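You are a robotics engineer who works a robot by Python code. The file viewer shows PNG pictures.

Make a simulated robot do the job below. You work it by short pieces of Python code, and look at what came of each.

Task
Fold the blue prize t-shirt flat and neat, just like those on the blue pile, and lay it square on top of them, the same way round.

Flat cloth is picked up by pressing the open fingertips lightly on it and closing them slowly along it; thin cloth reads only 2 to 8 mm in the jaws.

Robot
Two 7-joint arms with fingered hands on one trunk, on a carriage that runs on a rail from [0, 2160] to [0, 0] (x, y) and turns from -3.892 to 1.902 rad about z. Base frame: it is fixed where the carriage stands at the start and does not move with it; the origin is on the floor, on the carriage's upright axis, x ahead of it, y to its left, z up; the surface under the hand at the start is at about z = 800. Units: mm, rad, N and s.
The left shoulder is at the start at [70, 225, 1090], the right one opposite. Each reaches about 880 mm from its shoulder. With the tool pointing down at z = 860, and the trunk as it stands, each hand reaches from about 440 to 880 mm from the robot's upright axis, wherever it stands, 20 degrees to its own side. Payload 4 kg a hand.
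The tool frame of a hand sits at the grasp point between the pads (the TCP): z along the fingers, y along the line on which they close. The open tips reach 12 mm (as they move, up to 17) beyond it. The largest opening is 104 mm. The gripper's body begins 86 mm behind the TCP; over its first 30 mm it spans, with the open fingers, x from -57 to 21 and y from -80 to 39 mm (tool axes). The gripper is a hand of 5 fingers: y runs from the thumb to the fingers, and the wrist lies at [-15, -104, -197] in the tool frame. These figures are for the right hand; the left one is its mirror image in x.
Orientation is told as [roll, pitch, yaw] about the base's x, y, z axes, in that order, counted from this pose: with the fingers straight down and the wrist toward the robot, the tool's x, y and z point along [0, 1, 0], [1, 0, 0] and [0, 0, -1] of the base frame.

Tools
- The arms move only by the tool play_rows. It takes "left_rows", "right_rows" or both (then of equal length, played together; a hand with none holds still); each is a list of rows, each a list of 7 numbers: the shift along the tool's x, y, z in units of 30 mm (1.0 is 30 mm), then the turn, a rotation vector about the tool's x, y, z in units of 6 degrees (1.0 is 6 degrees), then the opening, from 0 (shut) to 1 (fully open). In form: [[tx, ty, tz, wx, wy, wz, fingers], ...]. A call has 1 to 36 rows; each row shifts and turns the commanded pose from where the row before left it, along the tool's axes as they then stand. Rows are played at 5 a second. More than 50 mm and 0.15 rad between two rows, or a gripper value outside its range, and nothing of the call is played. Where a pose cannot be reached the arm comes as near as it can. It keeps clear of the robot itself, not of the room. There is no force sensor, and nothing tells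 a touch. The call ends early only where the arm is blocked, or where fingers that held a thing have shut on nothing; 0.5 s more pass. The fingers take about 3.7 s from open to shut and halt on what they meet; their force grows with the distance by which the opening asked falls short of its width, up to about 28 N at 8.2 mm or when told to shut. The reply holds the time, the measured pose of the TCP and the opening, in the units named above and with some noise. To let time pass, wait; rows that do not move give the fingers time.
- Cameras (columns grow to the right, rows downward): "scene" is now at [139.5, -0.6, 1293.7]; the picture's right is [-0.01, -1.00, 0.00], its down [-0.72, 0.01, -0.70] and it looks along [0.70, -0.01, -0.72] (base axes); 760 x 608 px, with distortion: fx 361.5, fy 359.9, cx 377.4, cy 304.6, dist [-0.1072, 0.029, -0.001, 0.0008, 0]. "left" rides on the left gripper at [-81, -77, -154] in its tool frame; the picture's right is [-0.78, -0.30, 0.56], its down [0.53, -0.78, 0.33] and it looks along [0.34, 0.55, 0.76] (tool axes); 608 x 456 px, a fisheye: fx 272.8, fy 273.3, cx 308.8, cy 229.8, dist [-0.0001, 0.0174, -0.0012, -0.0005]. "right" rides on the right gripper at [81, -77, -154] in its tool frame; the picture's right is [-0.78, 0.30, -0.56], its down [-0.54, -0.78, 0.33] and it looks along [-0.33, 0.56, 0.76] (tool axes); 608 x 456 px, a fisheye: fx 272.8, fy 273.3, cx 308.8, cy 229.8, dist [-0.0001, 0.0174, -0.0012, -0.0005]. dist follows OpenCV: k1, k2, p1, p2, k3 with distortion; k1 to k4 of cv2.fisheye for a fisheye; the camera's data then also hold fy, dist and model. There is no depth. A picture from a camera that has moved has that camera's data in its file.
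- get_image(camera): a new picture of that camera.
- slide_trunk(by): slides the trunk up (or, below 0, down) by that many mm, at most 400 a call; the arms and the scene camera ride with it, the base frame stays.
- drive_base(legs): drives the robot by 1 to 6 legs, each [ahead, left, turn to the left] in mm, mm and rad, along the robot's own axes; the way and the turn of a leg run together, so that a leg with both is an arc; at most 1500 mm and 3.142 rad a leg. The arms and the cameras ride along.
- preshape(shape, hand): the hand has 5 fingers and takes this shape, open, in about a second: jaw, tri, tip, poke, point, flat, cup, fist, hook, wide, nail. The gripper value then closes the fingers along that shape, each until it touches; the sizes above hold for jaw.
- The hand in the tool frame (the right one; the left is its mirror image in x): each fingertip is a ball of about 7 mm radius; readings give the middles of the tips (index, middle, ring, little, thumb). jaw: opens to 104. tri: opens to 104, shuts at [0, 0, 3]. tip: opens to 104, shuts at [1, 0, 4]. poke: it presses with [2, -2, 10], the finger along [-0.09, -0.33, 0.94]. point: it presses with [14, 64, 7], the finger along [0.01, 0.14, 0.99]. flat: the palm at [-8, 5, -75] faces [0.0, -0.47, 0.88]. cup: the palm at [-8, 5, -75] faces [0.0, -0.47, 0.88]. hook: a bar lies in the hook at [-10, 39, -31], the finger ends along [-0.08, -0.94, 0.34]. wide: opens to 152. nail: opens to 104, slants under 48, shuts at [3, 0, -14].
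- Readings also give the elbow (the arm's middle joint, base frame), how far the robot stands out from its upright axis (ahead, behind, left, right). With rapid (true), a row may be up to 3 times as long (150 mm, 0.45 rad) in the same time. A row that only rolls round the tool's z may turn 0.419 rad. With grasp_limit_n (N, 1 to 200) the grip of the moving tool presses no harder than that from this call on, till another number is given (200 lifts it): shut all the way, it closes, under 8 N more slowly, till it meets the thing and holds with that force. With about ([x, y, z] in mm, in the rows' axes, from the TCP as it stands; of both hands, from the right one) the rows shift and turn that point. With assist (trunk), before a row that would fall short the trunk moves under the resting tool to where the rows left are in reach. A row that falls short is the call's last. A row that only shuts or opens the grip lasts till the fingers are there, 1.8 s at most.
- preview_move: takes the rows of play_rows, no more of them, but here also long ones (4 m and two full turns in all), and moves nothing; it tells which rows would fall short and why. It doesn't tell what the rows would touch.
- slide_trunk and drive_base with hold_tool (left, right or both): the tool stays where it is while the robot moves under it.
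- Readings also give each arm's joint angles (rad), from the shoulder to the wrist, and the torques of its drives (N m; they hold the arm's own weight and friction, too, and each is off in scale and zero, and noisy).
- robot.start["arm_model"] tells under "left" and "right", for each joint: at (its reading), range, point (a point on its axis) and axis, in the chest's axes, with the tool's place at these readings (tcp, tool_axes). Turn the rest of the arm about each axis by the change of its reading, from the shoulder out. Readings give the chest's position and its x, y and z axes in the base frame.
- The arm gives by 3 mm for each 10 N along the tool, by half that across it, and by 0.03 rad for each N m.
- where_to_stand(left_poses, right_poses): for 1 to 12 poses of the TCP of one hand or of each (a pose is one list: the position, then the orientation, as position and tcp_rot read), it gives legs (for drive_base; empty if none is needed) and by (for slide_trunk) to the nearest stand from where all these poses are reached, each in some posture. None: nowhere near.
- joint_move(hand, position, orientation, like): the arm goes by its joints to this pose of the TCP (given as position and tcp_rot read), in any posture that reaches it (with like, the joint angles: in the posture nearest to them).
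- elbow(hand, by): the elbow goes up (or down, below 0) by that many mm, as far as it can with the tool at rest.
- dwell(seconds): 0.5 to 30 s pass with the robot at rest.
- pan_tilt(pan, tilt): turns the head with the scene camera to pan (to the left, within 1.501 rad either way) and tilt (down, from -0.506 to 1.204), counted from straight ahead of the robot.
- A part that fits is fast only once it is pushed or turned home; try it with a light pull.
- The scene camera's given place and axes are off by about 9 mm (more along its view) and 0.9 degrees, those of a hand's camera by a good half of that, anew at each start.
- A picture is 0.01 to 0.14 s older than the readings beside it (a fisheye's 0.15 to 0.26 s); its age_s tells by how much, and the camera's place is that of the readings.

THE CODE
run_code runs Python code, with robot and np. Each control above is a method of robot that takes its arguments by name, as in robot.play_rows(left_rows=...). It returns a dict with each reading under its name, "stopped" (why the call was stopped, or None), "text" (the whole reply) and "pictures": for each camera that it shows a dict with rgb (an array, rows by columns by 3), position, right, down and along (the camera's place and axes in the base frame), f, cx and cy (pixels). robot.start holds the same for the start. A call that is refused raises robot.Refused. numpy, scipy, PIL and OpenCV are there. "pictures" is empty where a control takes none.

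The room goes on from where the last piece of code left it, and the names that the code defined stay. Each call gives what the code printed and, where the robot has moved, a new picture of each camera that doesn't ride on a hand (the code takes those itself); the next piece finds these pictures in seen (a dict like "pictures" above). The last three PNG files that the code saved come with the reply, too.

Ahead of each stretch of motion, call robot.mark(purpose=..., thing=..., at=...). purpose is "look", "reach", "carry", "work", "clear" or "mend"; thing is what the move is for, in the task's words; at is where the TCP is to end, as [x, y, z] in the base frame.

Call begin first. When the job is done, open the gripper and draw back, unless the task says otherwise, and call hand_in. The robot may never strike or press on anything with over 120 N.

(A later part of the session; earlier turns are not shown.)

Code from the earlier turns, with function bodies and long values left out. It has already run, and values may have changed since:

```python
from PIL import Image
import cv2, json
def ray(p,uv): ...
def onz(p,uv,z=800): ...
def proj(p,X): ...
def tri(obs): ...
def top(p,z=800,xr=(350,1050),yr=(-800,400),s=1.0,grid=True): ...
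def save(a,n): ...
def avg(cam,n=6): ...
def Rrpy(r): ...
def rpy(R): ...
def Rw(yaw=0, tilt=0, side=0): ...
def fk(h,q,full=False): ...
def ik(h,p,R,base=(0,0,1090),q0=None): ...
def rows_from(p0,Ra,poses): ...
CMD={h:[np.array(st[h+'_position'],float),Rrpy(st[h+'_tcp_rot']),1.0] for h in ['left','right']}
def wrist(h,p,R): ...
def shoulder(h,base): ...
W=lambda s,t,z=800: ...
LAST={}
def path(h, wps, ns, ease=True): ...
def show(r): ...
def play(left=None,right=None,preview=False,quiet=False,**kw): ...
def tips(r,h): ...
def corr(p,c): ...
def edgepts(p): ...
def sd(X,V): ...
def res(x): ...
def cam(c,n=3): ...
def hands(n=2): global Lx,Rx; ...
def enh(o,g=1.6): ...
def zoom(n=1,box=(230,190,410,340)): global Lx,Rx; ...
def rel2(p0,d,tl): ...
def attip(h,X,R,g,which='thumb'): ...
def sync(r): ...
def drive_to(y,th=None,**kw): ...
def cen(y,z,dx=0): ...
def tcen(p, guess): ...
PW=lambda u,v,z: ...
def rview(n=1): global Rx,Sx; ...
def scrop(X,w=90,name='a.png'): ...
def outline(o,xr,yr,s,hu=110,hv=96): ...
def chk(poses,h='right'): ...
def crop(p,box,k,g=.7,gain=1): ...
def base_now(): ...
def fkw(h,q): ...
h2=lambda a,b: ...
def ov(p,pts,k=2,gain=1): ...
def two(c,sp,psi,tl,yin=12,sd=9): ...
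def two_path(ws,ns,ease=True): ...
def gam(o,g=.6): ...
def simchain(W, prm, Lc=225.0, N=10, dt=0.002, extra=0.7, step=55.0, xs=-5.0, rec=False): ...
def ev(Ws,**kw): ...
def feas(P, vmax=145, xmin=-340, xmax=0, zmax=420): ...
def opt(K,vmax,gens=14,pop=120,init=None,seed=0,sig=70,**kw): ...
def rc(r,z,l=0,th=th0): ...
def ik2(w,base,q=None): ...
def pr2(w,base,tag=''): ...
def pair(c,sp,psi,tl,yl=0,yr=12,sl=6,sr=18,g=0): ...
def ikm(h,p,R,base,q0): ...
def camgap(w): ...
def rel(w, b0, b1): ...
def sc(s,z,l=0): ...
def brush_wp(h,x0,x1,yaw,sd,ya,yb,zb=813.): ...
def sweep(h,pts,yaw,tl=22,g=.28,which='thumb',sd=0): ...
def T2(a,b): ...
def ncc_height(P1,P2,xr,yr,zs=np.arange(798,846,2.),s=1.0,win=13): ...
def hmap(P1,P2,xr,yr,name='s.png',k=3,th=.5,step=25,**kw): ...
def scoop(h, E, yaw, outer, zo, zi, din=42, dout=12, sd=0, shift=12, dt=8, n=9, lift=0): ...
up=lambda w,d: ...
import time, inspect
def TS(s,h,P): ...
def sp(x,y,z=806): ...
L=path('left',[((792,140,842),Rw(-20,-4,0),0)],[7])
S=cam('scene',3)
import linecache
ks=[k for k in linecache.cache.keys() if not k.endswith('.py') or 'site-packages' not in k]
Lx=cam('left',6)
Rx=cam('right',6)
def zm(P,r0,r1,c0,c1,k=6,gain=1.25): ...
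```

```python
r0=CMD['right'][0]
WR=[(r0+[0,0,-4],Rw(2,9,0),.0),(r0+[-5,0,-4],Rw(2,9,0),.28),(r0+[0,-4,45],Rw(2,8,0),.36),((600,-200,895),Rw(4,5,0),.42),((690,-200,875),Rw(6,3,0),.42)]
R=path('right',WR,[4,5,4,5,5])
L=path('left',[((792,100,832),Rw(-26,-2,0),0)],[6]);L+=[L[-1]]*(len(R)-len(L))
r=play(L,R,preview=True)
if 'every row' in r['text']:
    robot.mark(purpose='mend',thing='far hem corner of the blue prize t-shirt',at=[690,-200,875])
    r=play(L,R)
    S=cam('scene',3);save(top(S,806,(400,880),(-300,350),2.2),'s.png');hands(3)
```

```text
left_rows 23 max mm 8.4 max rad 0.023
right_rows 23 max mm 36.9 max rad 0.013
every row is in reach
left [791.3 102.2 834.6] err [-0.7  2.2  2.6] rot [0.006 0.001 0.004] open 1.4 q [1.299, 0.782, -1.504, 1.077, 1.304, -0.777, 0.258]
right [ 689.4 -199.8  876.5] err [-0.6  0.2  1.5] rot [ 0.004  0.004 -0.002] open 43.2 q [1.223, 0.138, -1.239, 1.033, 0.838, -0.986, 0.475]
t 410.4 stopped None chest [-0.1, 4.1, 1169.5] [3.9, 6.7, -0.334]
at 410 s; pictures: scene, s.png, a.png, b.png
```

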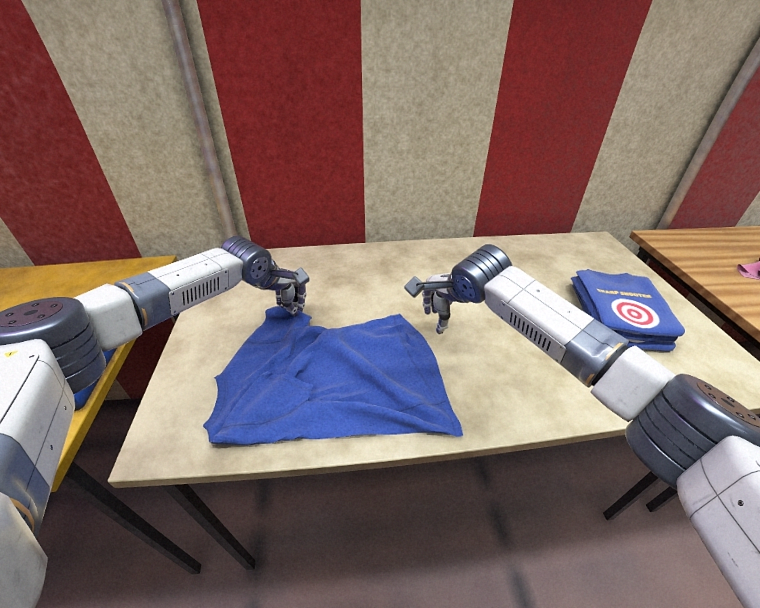

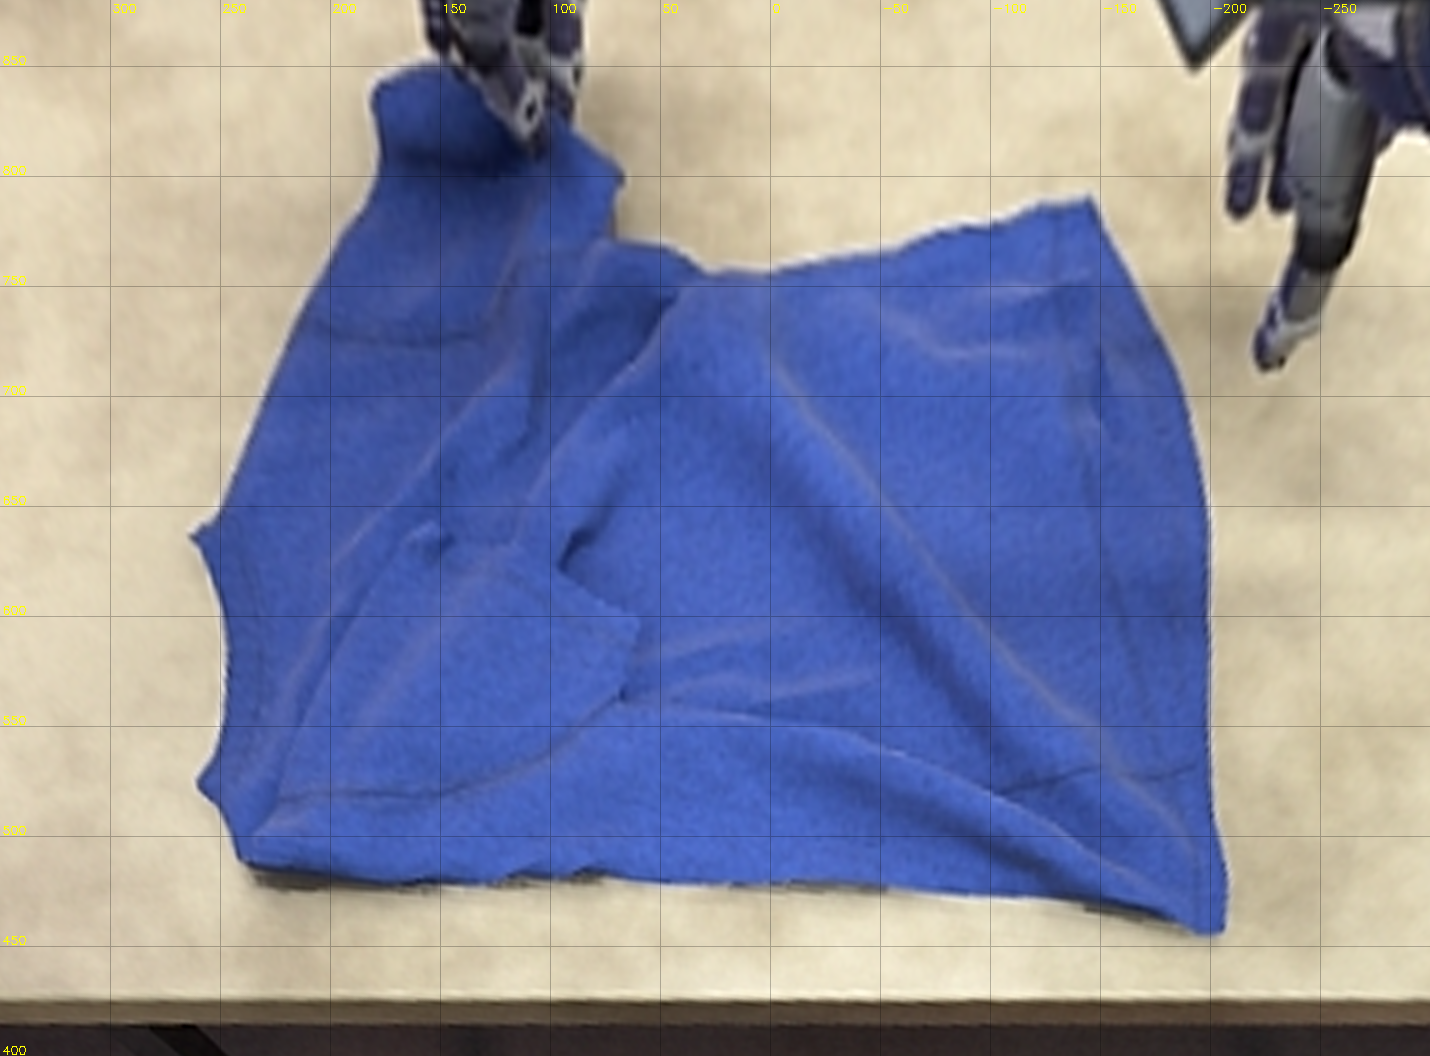

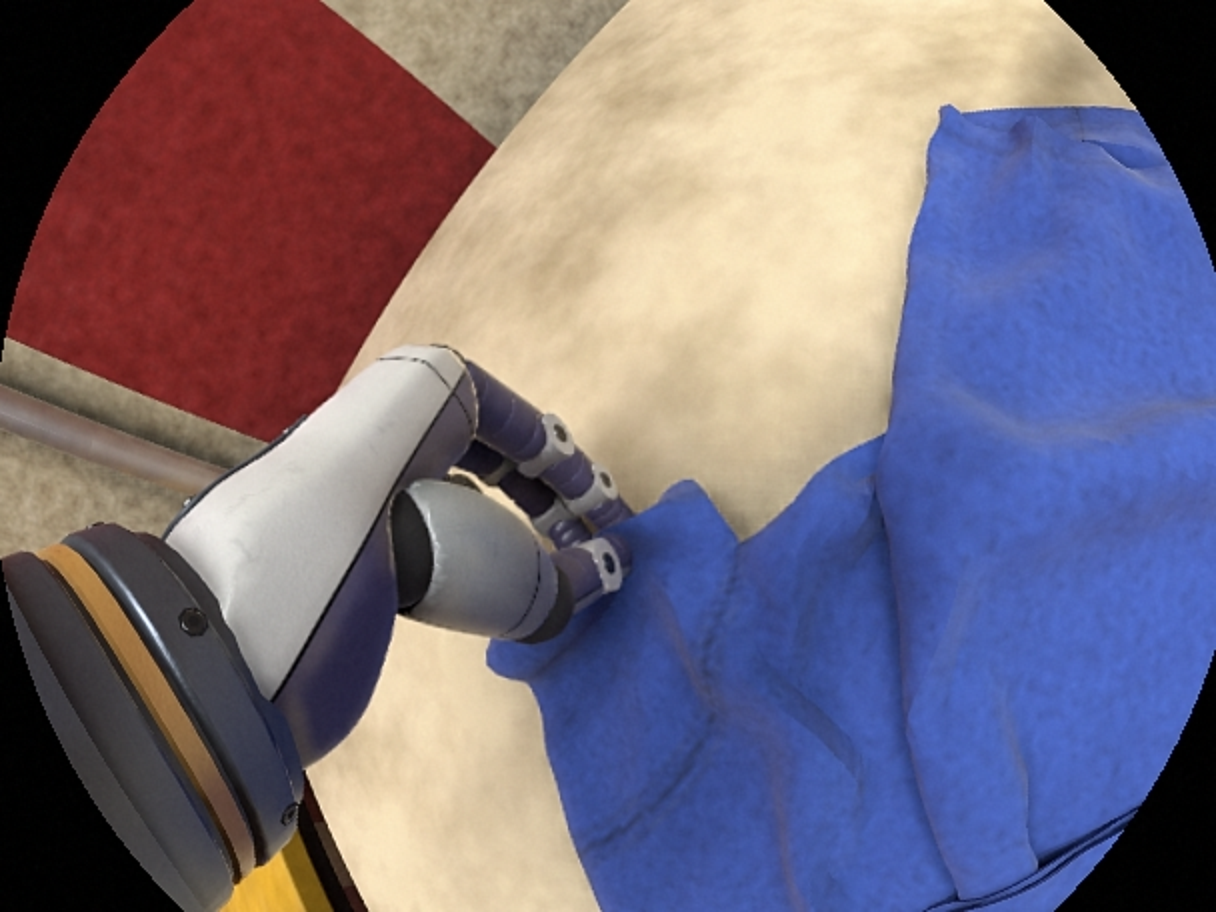

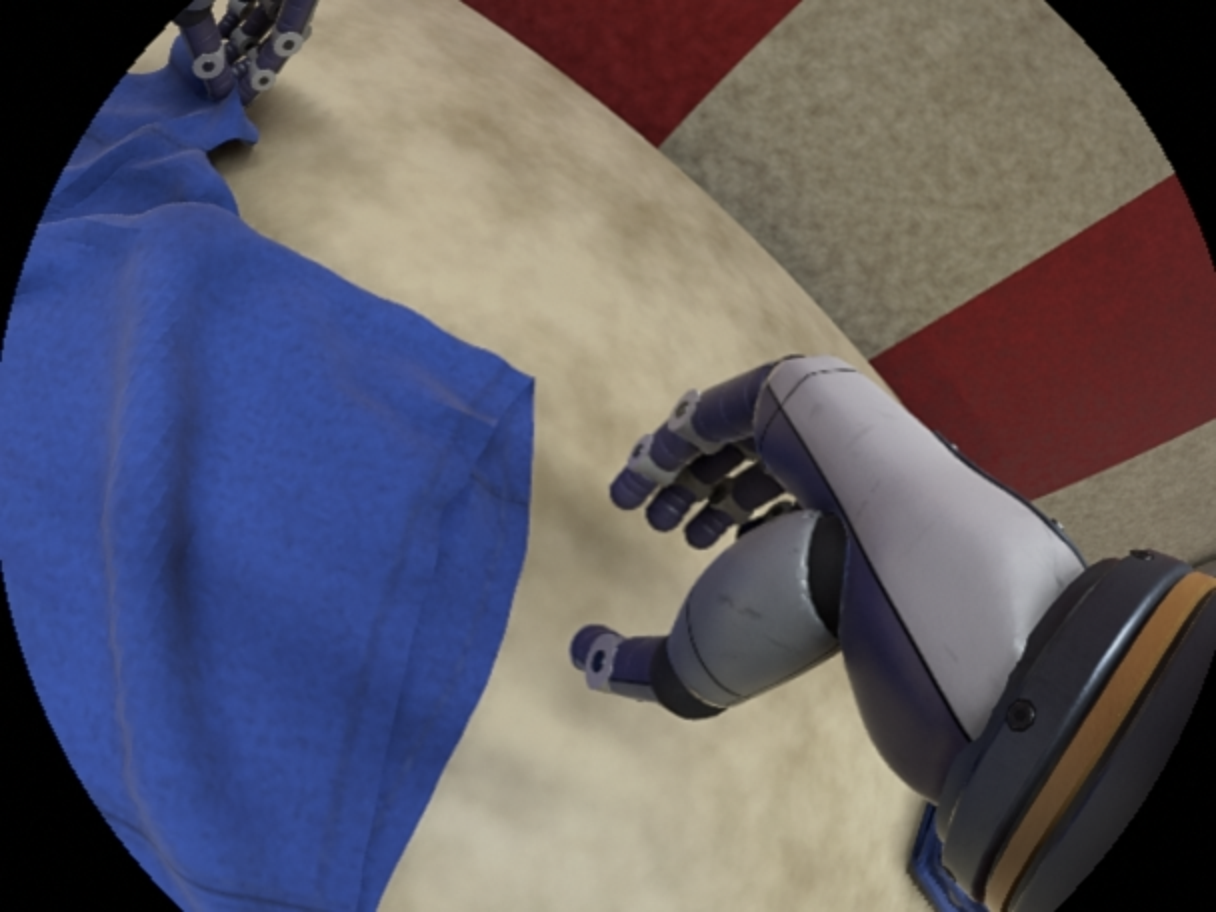

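```python
Rx=cam('right',8)
def enh(o,lo=None):
    o=o.astype(np.float32);g=o.sum(2);b=cv2.GaussianBlur(g,(0,0),25)
    return np.clip(o*(1+2.5*(g-b)/(b+30))[...,None]*1.3,0,255).astype(np.uint8)
o=top(Rx,804,(560,810),(-240,-60),5)
save(np.hstack([o,enh(top(Rx,804,(560,810),(-220,-100),5,False))]),'s.png')
Z,C=hmap(Rx,S,(560,810),(-240,-60),name='a.png',k=4,step=15)
o=top(Lx,804,(640,810),(-240,-60),5);save(o,'b.png')
```

```text
at 410 s; pictures: s.png, a.png, b.png
```

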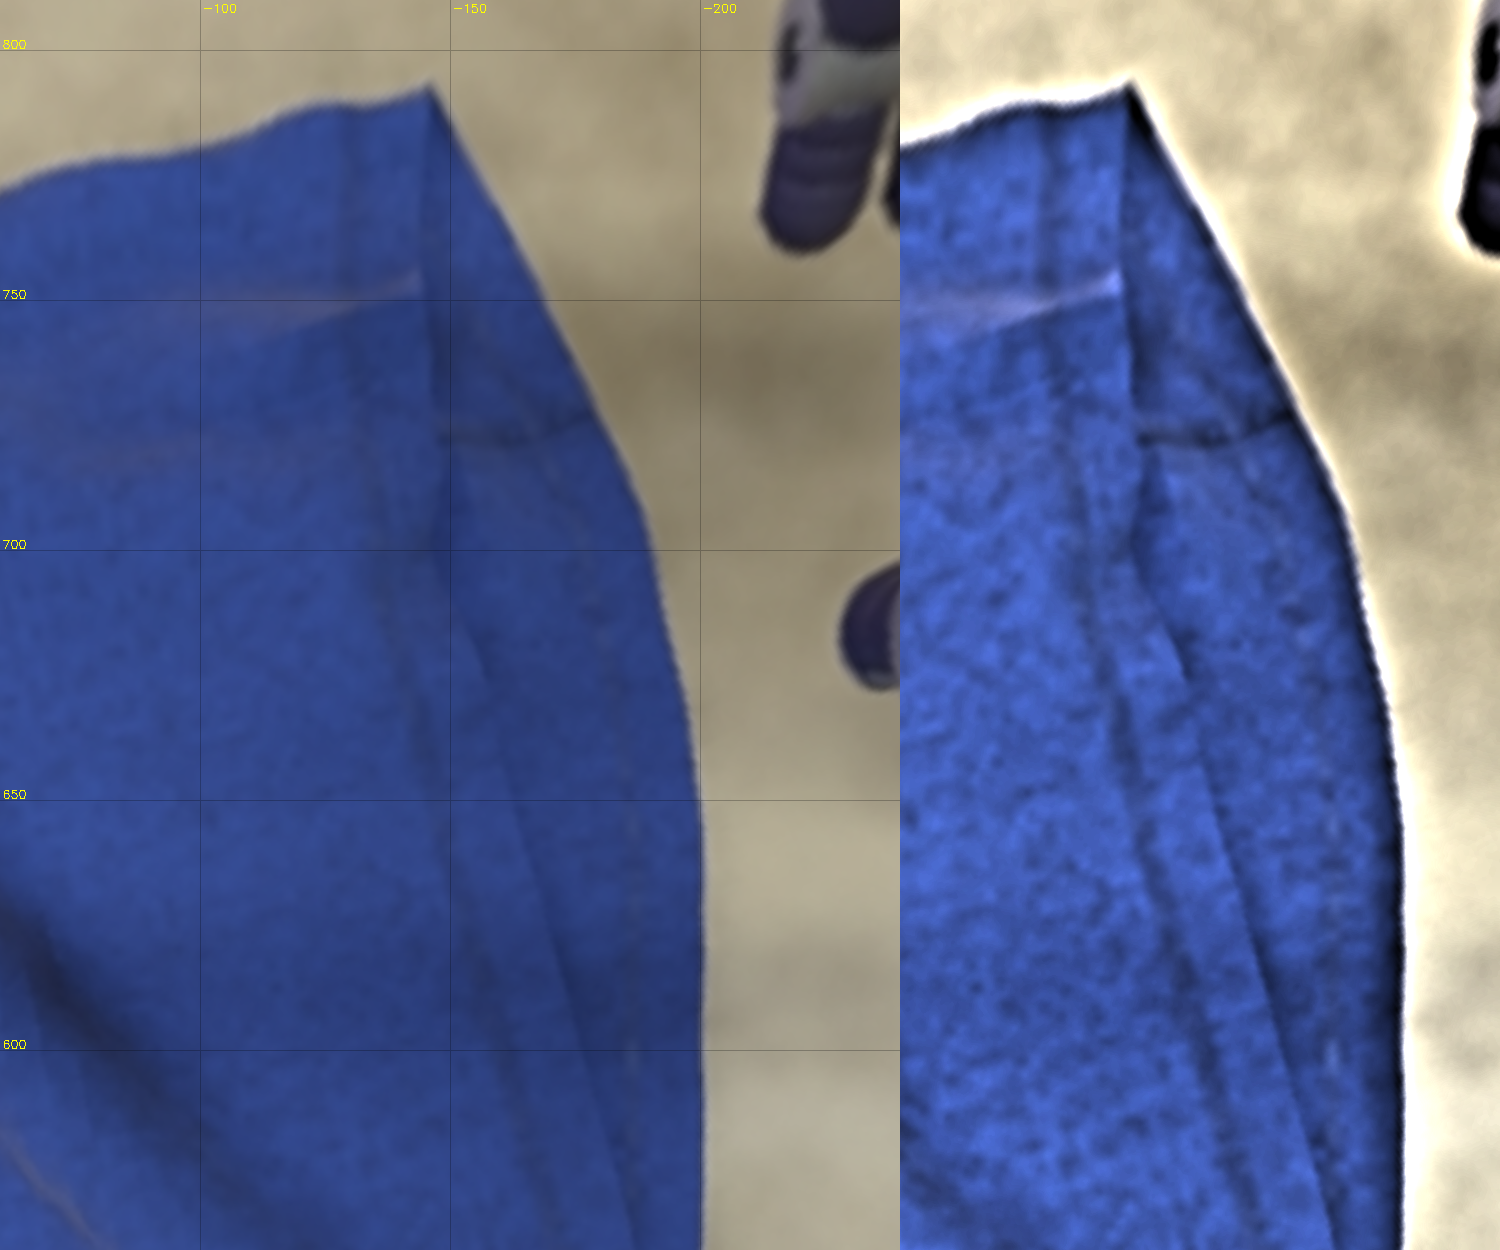

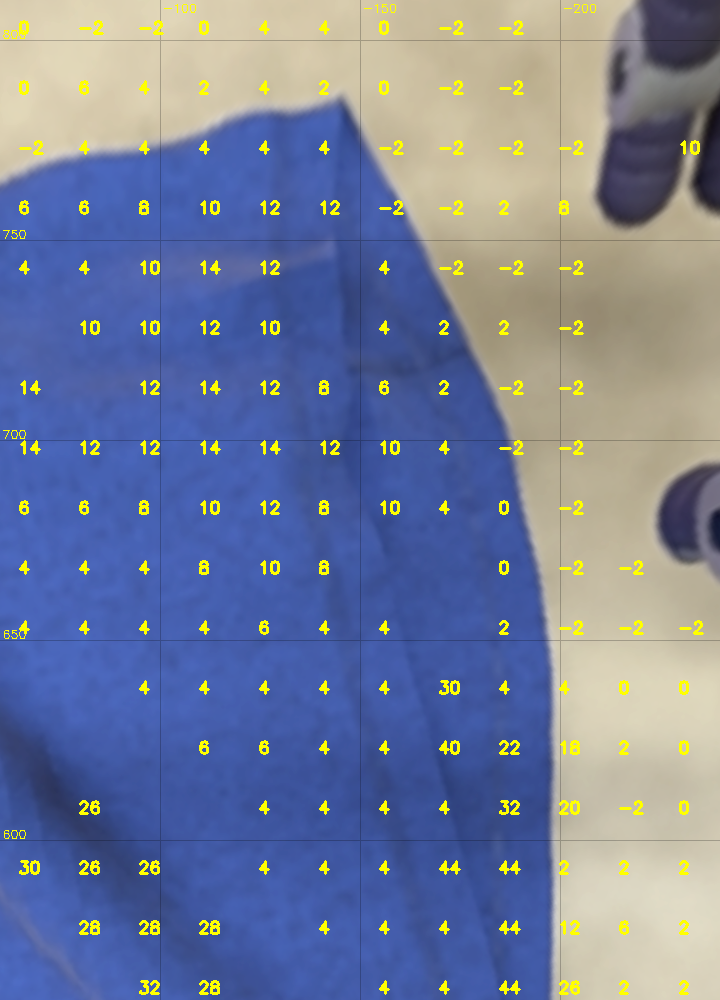

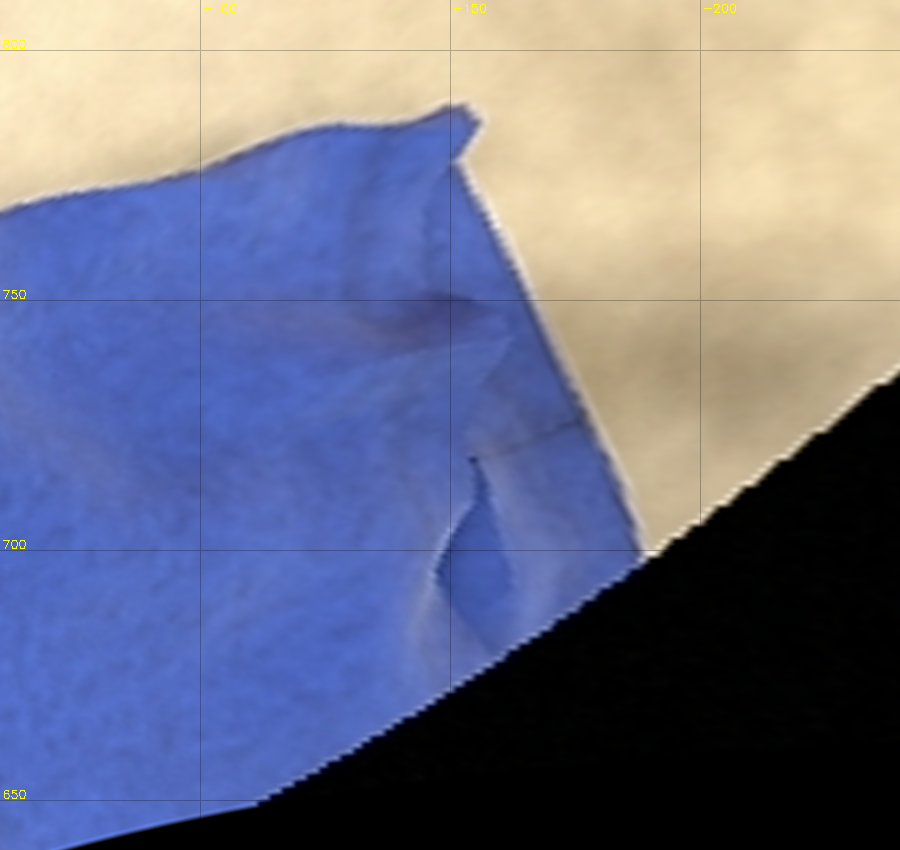

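```python
robot.mark(purpose='mend',thing='twisted hem of the blue prize t-shirt',at=[690,-200,875])
r=drive_to(LAST['r']['robot x, y, heading'][1],-0.12,hold_tool='both')
def pinspread(P,yaw,w,zi,zt,sd=0):
    # right hand: index tip centre at P (x,y,zi), thumb centre at height zt, tip spacing w
    g=(w-15)/104;ti=np.array([5.7,w/2-1,3.8]);tt=np.array([-.6,-w/2-1,2.9])
    f=lambda tl:((Rw(yaw,tl,sd)@(tt-ti))[2]-(zt-zi))
    from scipy.optimize import brentq
    tl=brentq(f,-60,60);R=Rw(yaw,tl,sd)
    return (np.array([P[0],P[1],zi])-R@ti,R,g)
P=(716,-168)
st=pinspread(P,-50,48,805.8,808.0)
A=path('right',[up(pinspread(P,-42,50,805.8,808.0),(0,0,28)),st],[7,4])
t0=np.array([680.5,-135.]);t1=np.array([598,-158.]);B=[]
for s in np.linspace(0,1,13)[1:]:
    d=np.array(P)-(t0+(t1-t0)*s);D=np.linalg.norm(d);w=np.sqrt(D*D-6.3**2)
    yaw=np.degrees(np.arctan2(d[1],d[0])-np.arctan2(6.3,w));B.append(pinspread(P,yaw,min(w,119),805.8,808.0))
print([ (np.round(b[0]+b[1]@[-.6,-(b[2]*104+15)/2-1,2.9],1)).tolist() for b in [st]+B[::4]+B[-1:]])
r=play(right=A+B,preview=True);print(min(camgap((CMD['left'],b)) for b in A+B))
```

```text
left [790.6 103.7 834.5] err [0. 0. 0.] rot [0. 0. 0.] open 1.4 q [1.321, 0.368, -1.468, 0.728, 1.377, -0.796, 0.038]
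right [ 689.4 -197.9  876.7] err [0. 0. 0.] rot [0. 0. 0.] open 43.2 q [1.169, 0.492, -1.215, 1.333, 0.801, -1.049, 0.639]
t 412.8 stopped None chest [0.0, 4.1, 1169.6] [0.3, 1.6, -0.115]
[[680.3, -135.3, 808.0], [673.7, -136.9, 808.0], [646.2, -144.6, 808.0], [618.6, -152.3, 808.0], [598.0, -158.0, 808.0]]
right_rows 23 max mm 11.0 max rad 0.139
every row is in reach
107.94047416833301
at 413 s; pictures: scene
```

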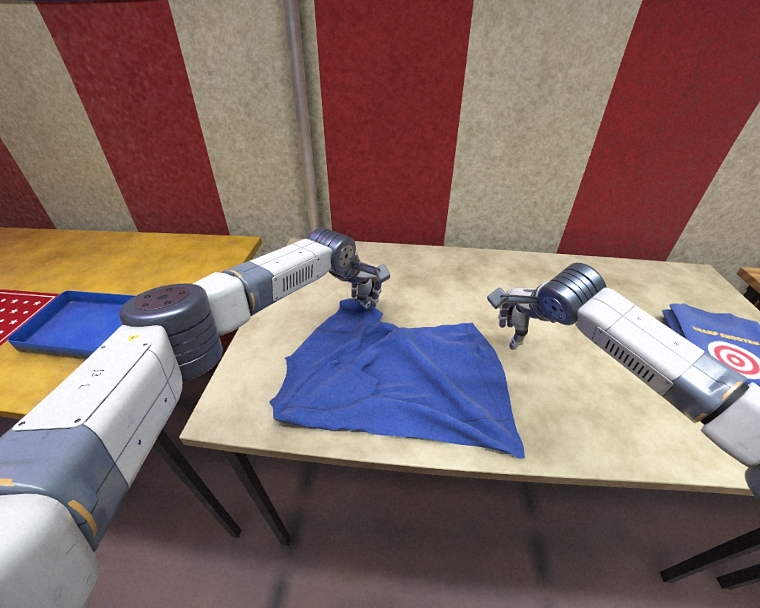

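```python
Rx=cam('right',4);save(top(Rx,804,(560,810),(-240,-60),4),'s.png')
r=play(right=A)
print(tips(r,'right').round(1),r['right_joint torques']);hands(3)
```

```text
left [790.2 103.5 834.8] err [-0.4 -0.2  0.3] rot [0. 0. 0.] open 1.4 q [1.319, 0.367, -1.468, 0.726, 1.377, -0.796, 0.038]
right [ 697.5 -154.7  812.2] err [ 0.6 -0.6  2. ] rot [ 0.    -0.002 -0.001] open 30.2 q [1.145, 0.051, -1.215, 0.86, 0.417, -1.496, 1.541]
t 415.6 stopped None chest [-0.5, 4.1, 1170.3] [0.3, 1.6, -0.115]
[[ 714.  -164.6  809. ]
 [ 703.  -178.9  808.2]
 [ 688.2 -187.7  811.5]
 [ 677.5 -198.5  824. ]
 [ 686.7 -140.6  810.8]] [19.62, -1.85, 3.32, 3.28, -0.12, -0.03, -0.11]
at 416 s; pictures: scene, s.png, a.png, b.png
```

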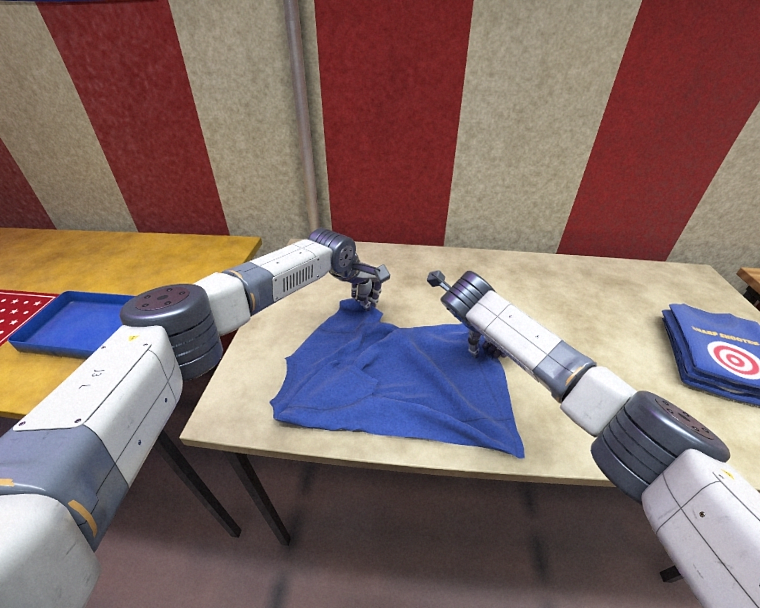

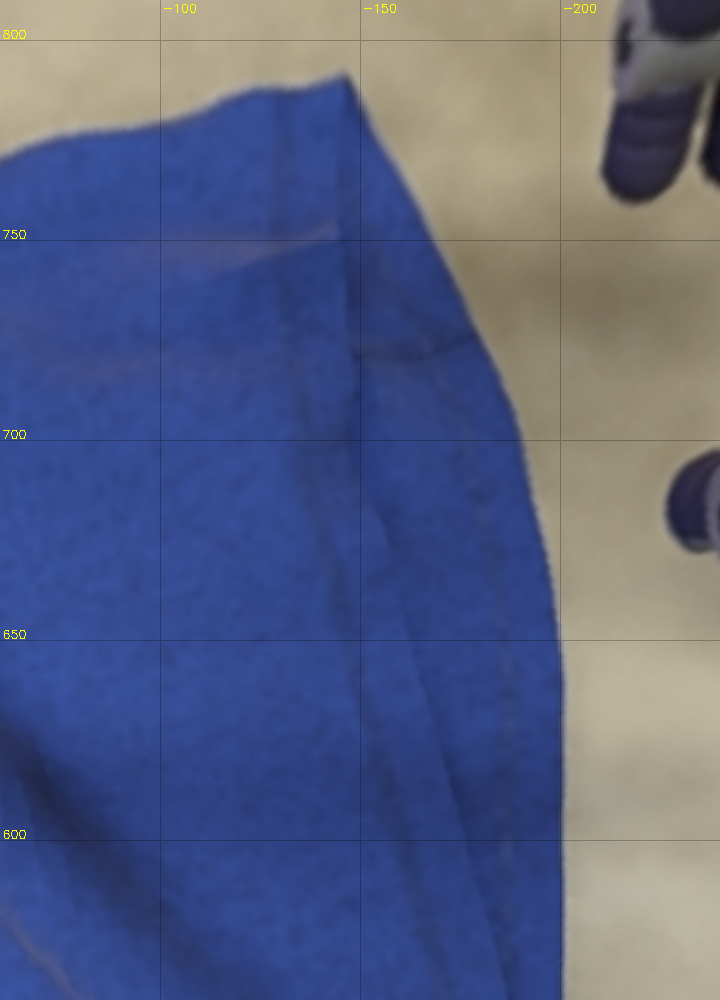

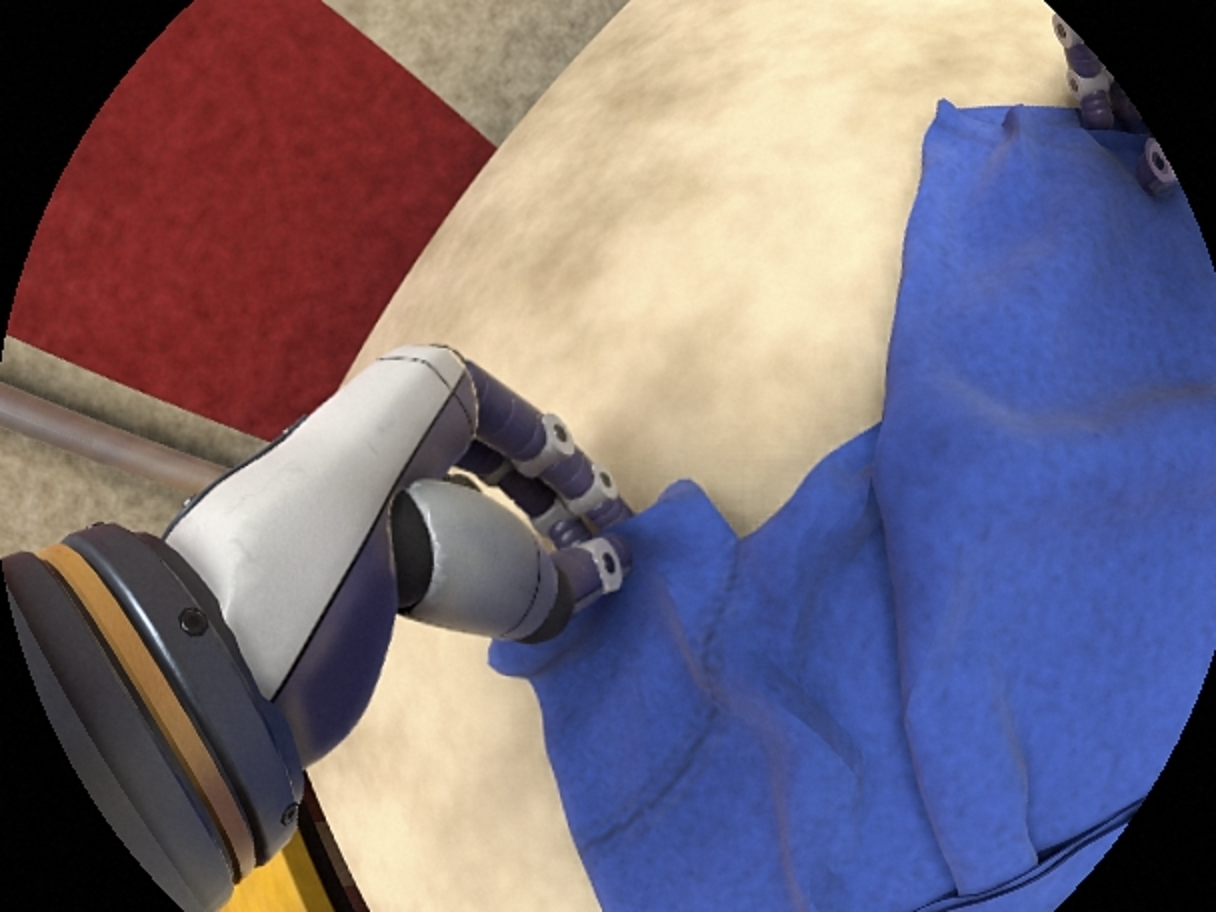

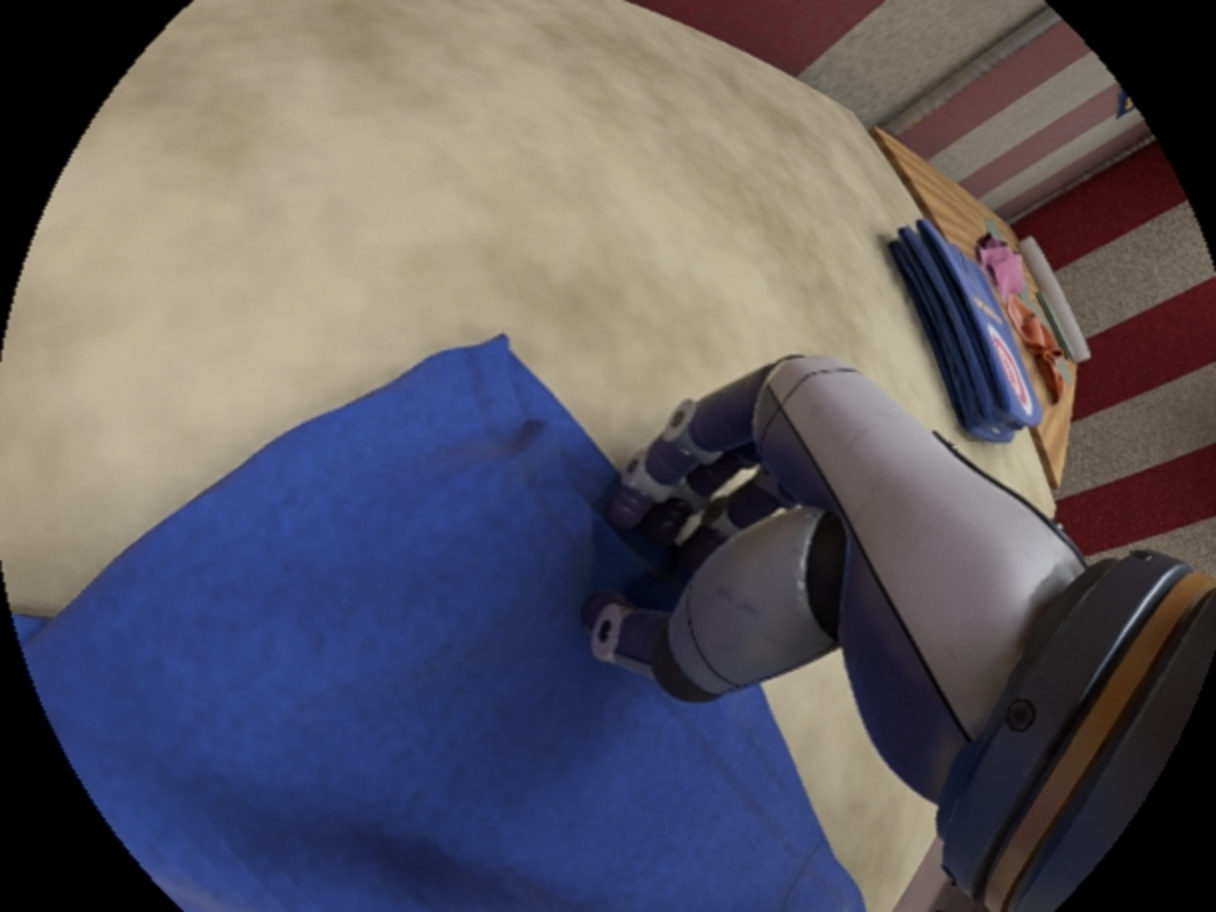

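```python
r=play(right=B[:7])
print(tips(r,'right').round(1),r['right_joint torques']);hands(2)
```

```text
left [790.  103.6 835. ] err [-0.6 -0.1  0.5] rot [0. 0. 0.] open 1.4 q [1.321, 0.368, -1.468, 0.728, 1.377, -0.796, 0.038]
right [ 674.3 -160.5  813.2] err [-0.1  0.5  3. ] rot [-0.003 -0.004 -0.004] open 66.7 q [1.094, 0.314, -1.265, 1.246, 0.525, -1.265, 1.15]
t 417.7 stopped None chest [-0.8, 4.3, 1169.9] [0.3, 1.6, -0.115]
[[ 713.  -166.3  808.8]
 [ 713.  -183.7  809.6]
 [ 703.6 -198.5  812.6]
 [ 700.5 -212.2  825.1]
 [ 637.2 -148.6  810.5]] [18.55, 2.36, 4.84, 2.23, -0.42, 0.02, -0.18]
at 418 s; pictures: scene, a.png, b.png
```

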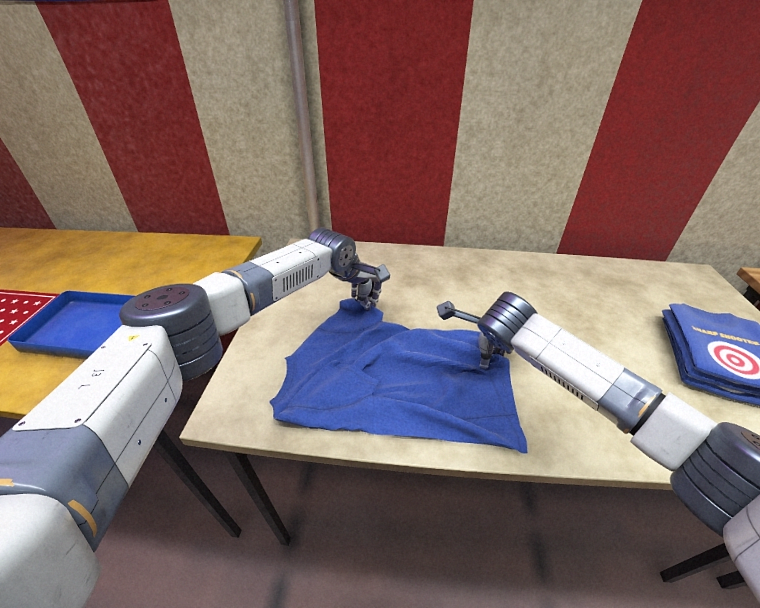

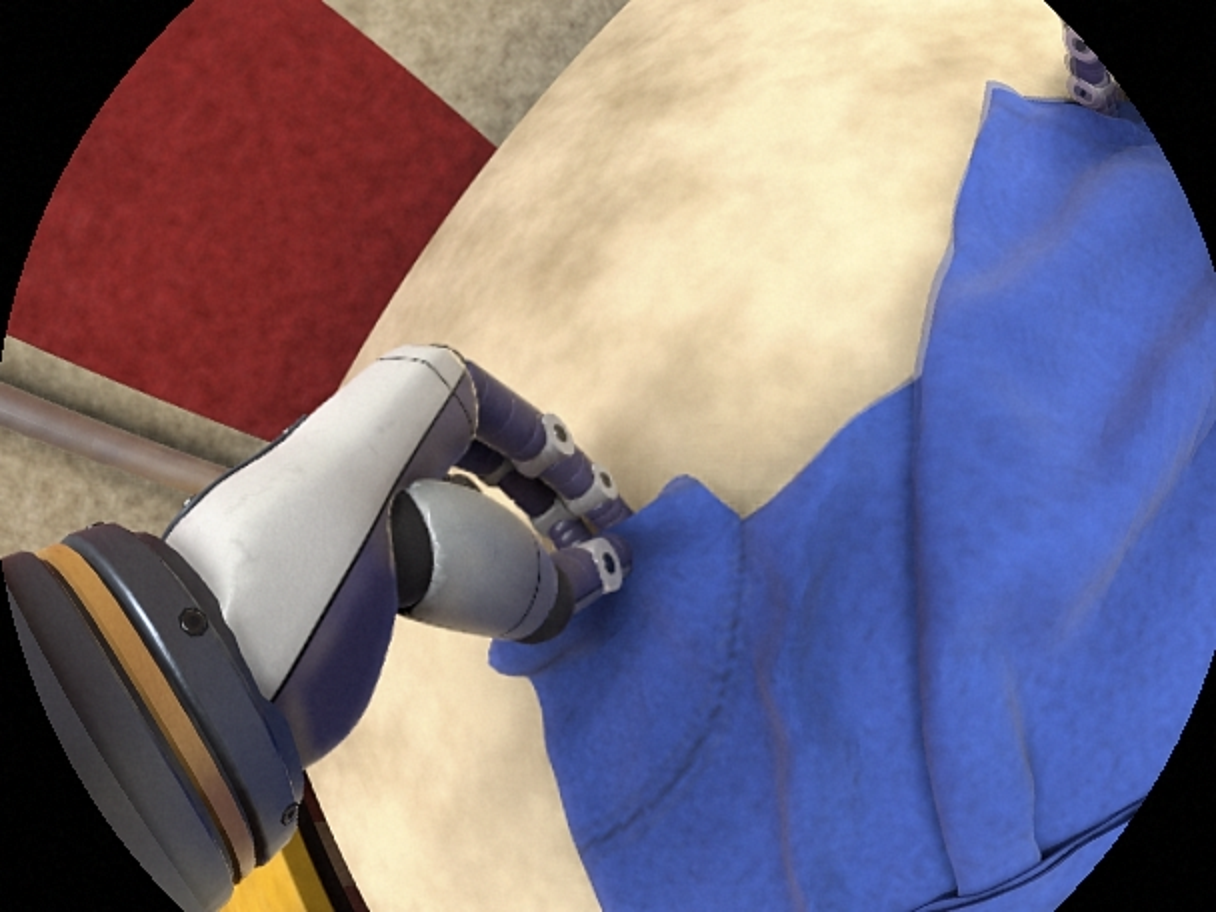

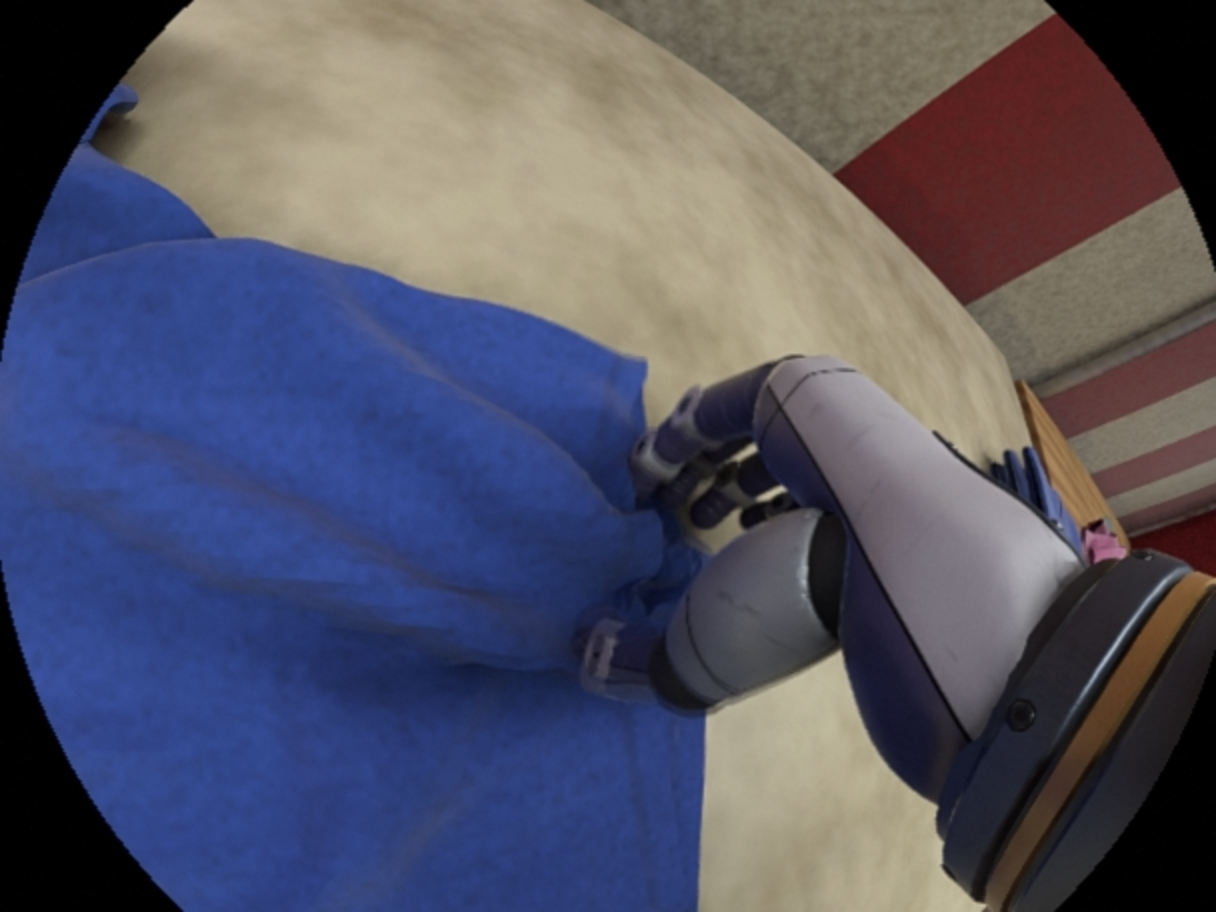

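```python
r=play(right=B[7:]+[B[-1]]*2)
print(tips(r,'right').round(1),r['right_joint torques']);time.sleep(.4);hands(3)
save(np.hstack([top(Rx,806,(560,810),(-240,-20),3.5),top(Lx,806,(560,810),(-240,-20),3.5)]),'s.png')
```

```text
left [790.3 103.6 834.8] err [-0.3 -0.1  0.3] rot [0. 0. 0.] open 1.4 q [1.321, 0.368, -1.468, 0.728, 1.377, -0.796, 0.038]
right [ 658.1 -166.3  811.8] err [ 0.4 -0.6  1.6] rot [-0.001 -0.004 -0.   ] open 97.1 q [1.072, 0.407, -1.267, 1.358, 0.578, -1.183, 1.014]
t 420.7 stopped None chest [-0.4, 4.2, 1169.9] [0.3, 1.6, -0.115]
[[ 715.6 -168.3  808.3]
 [ 716.1 -185.8  806.8]
 [ 712.3 -202.3  812.3]
 [ 706.  -216.7  829.5]
 [ 597.  -157.4  810.8]] [19.64, 0.77, 5.92, 2.85, -0.3, 0.02, -0.11]
at 422 s; pictures: scene, a.png, b.png, s.png
```

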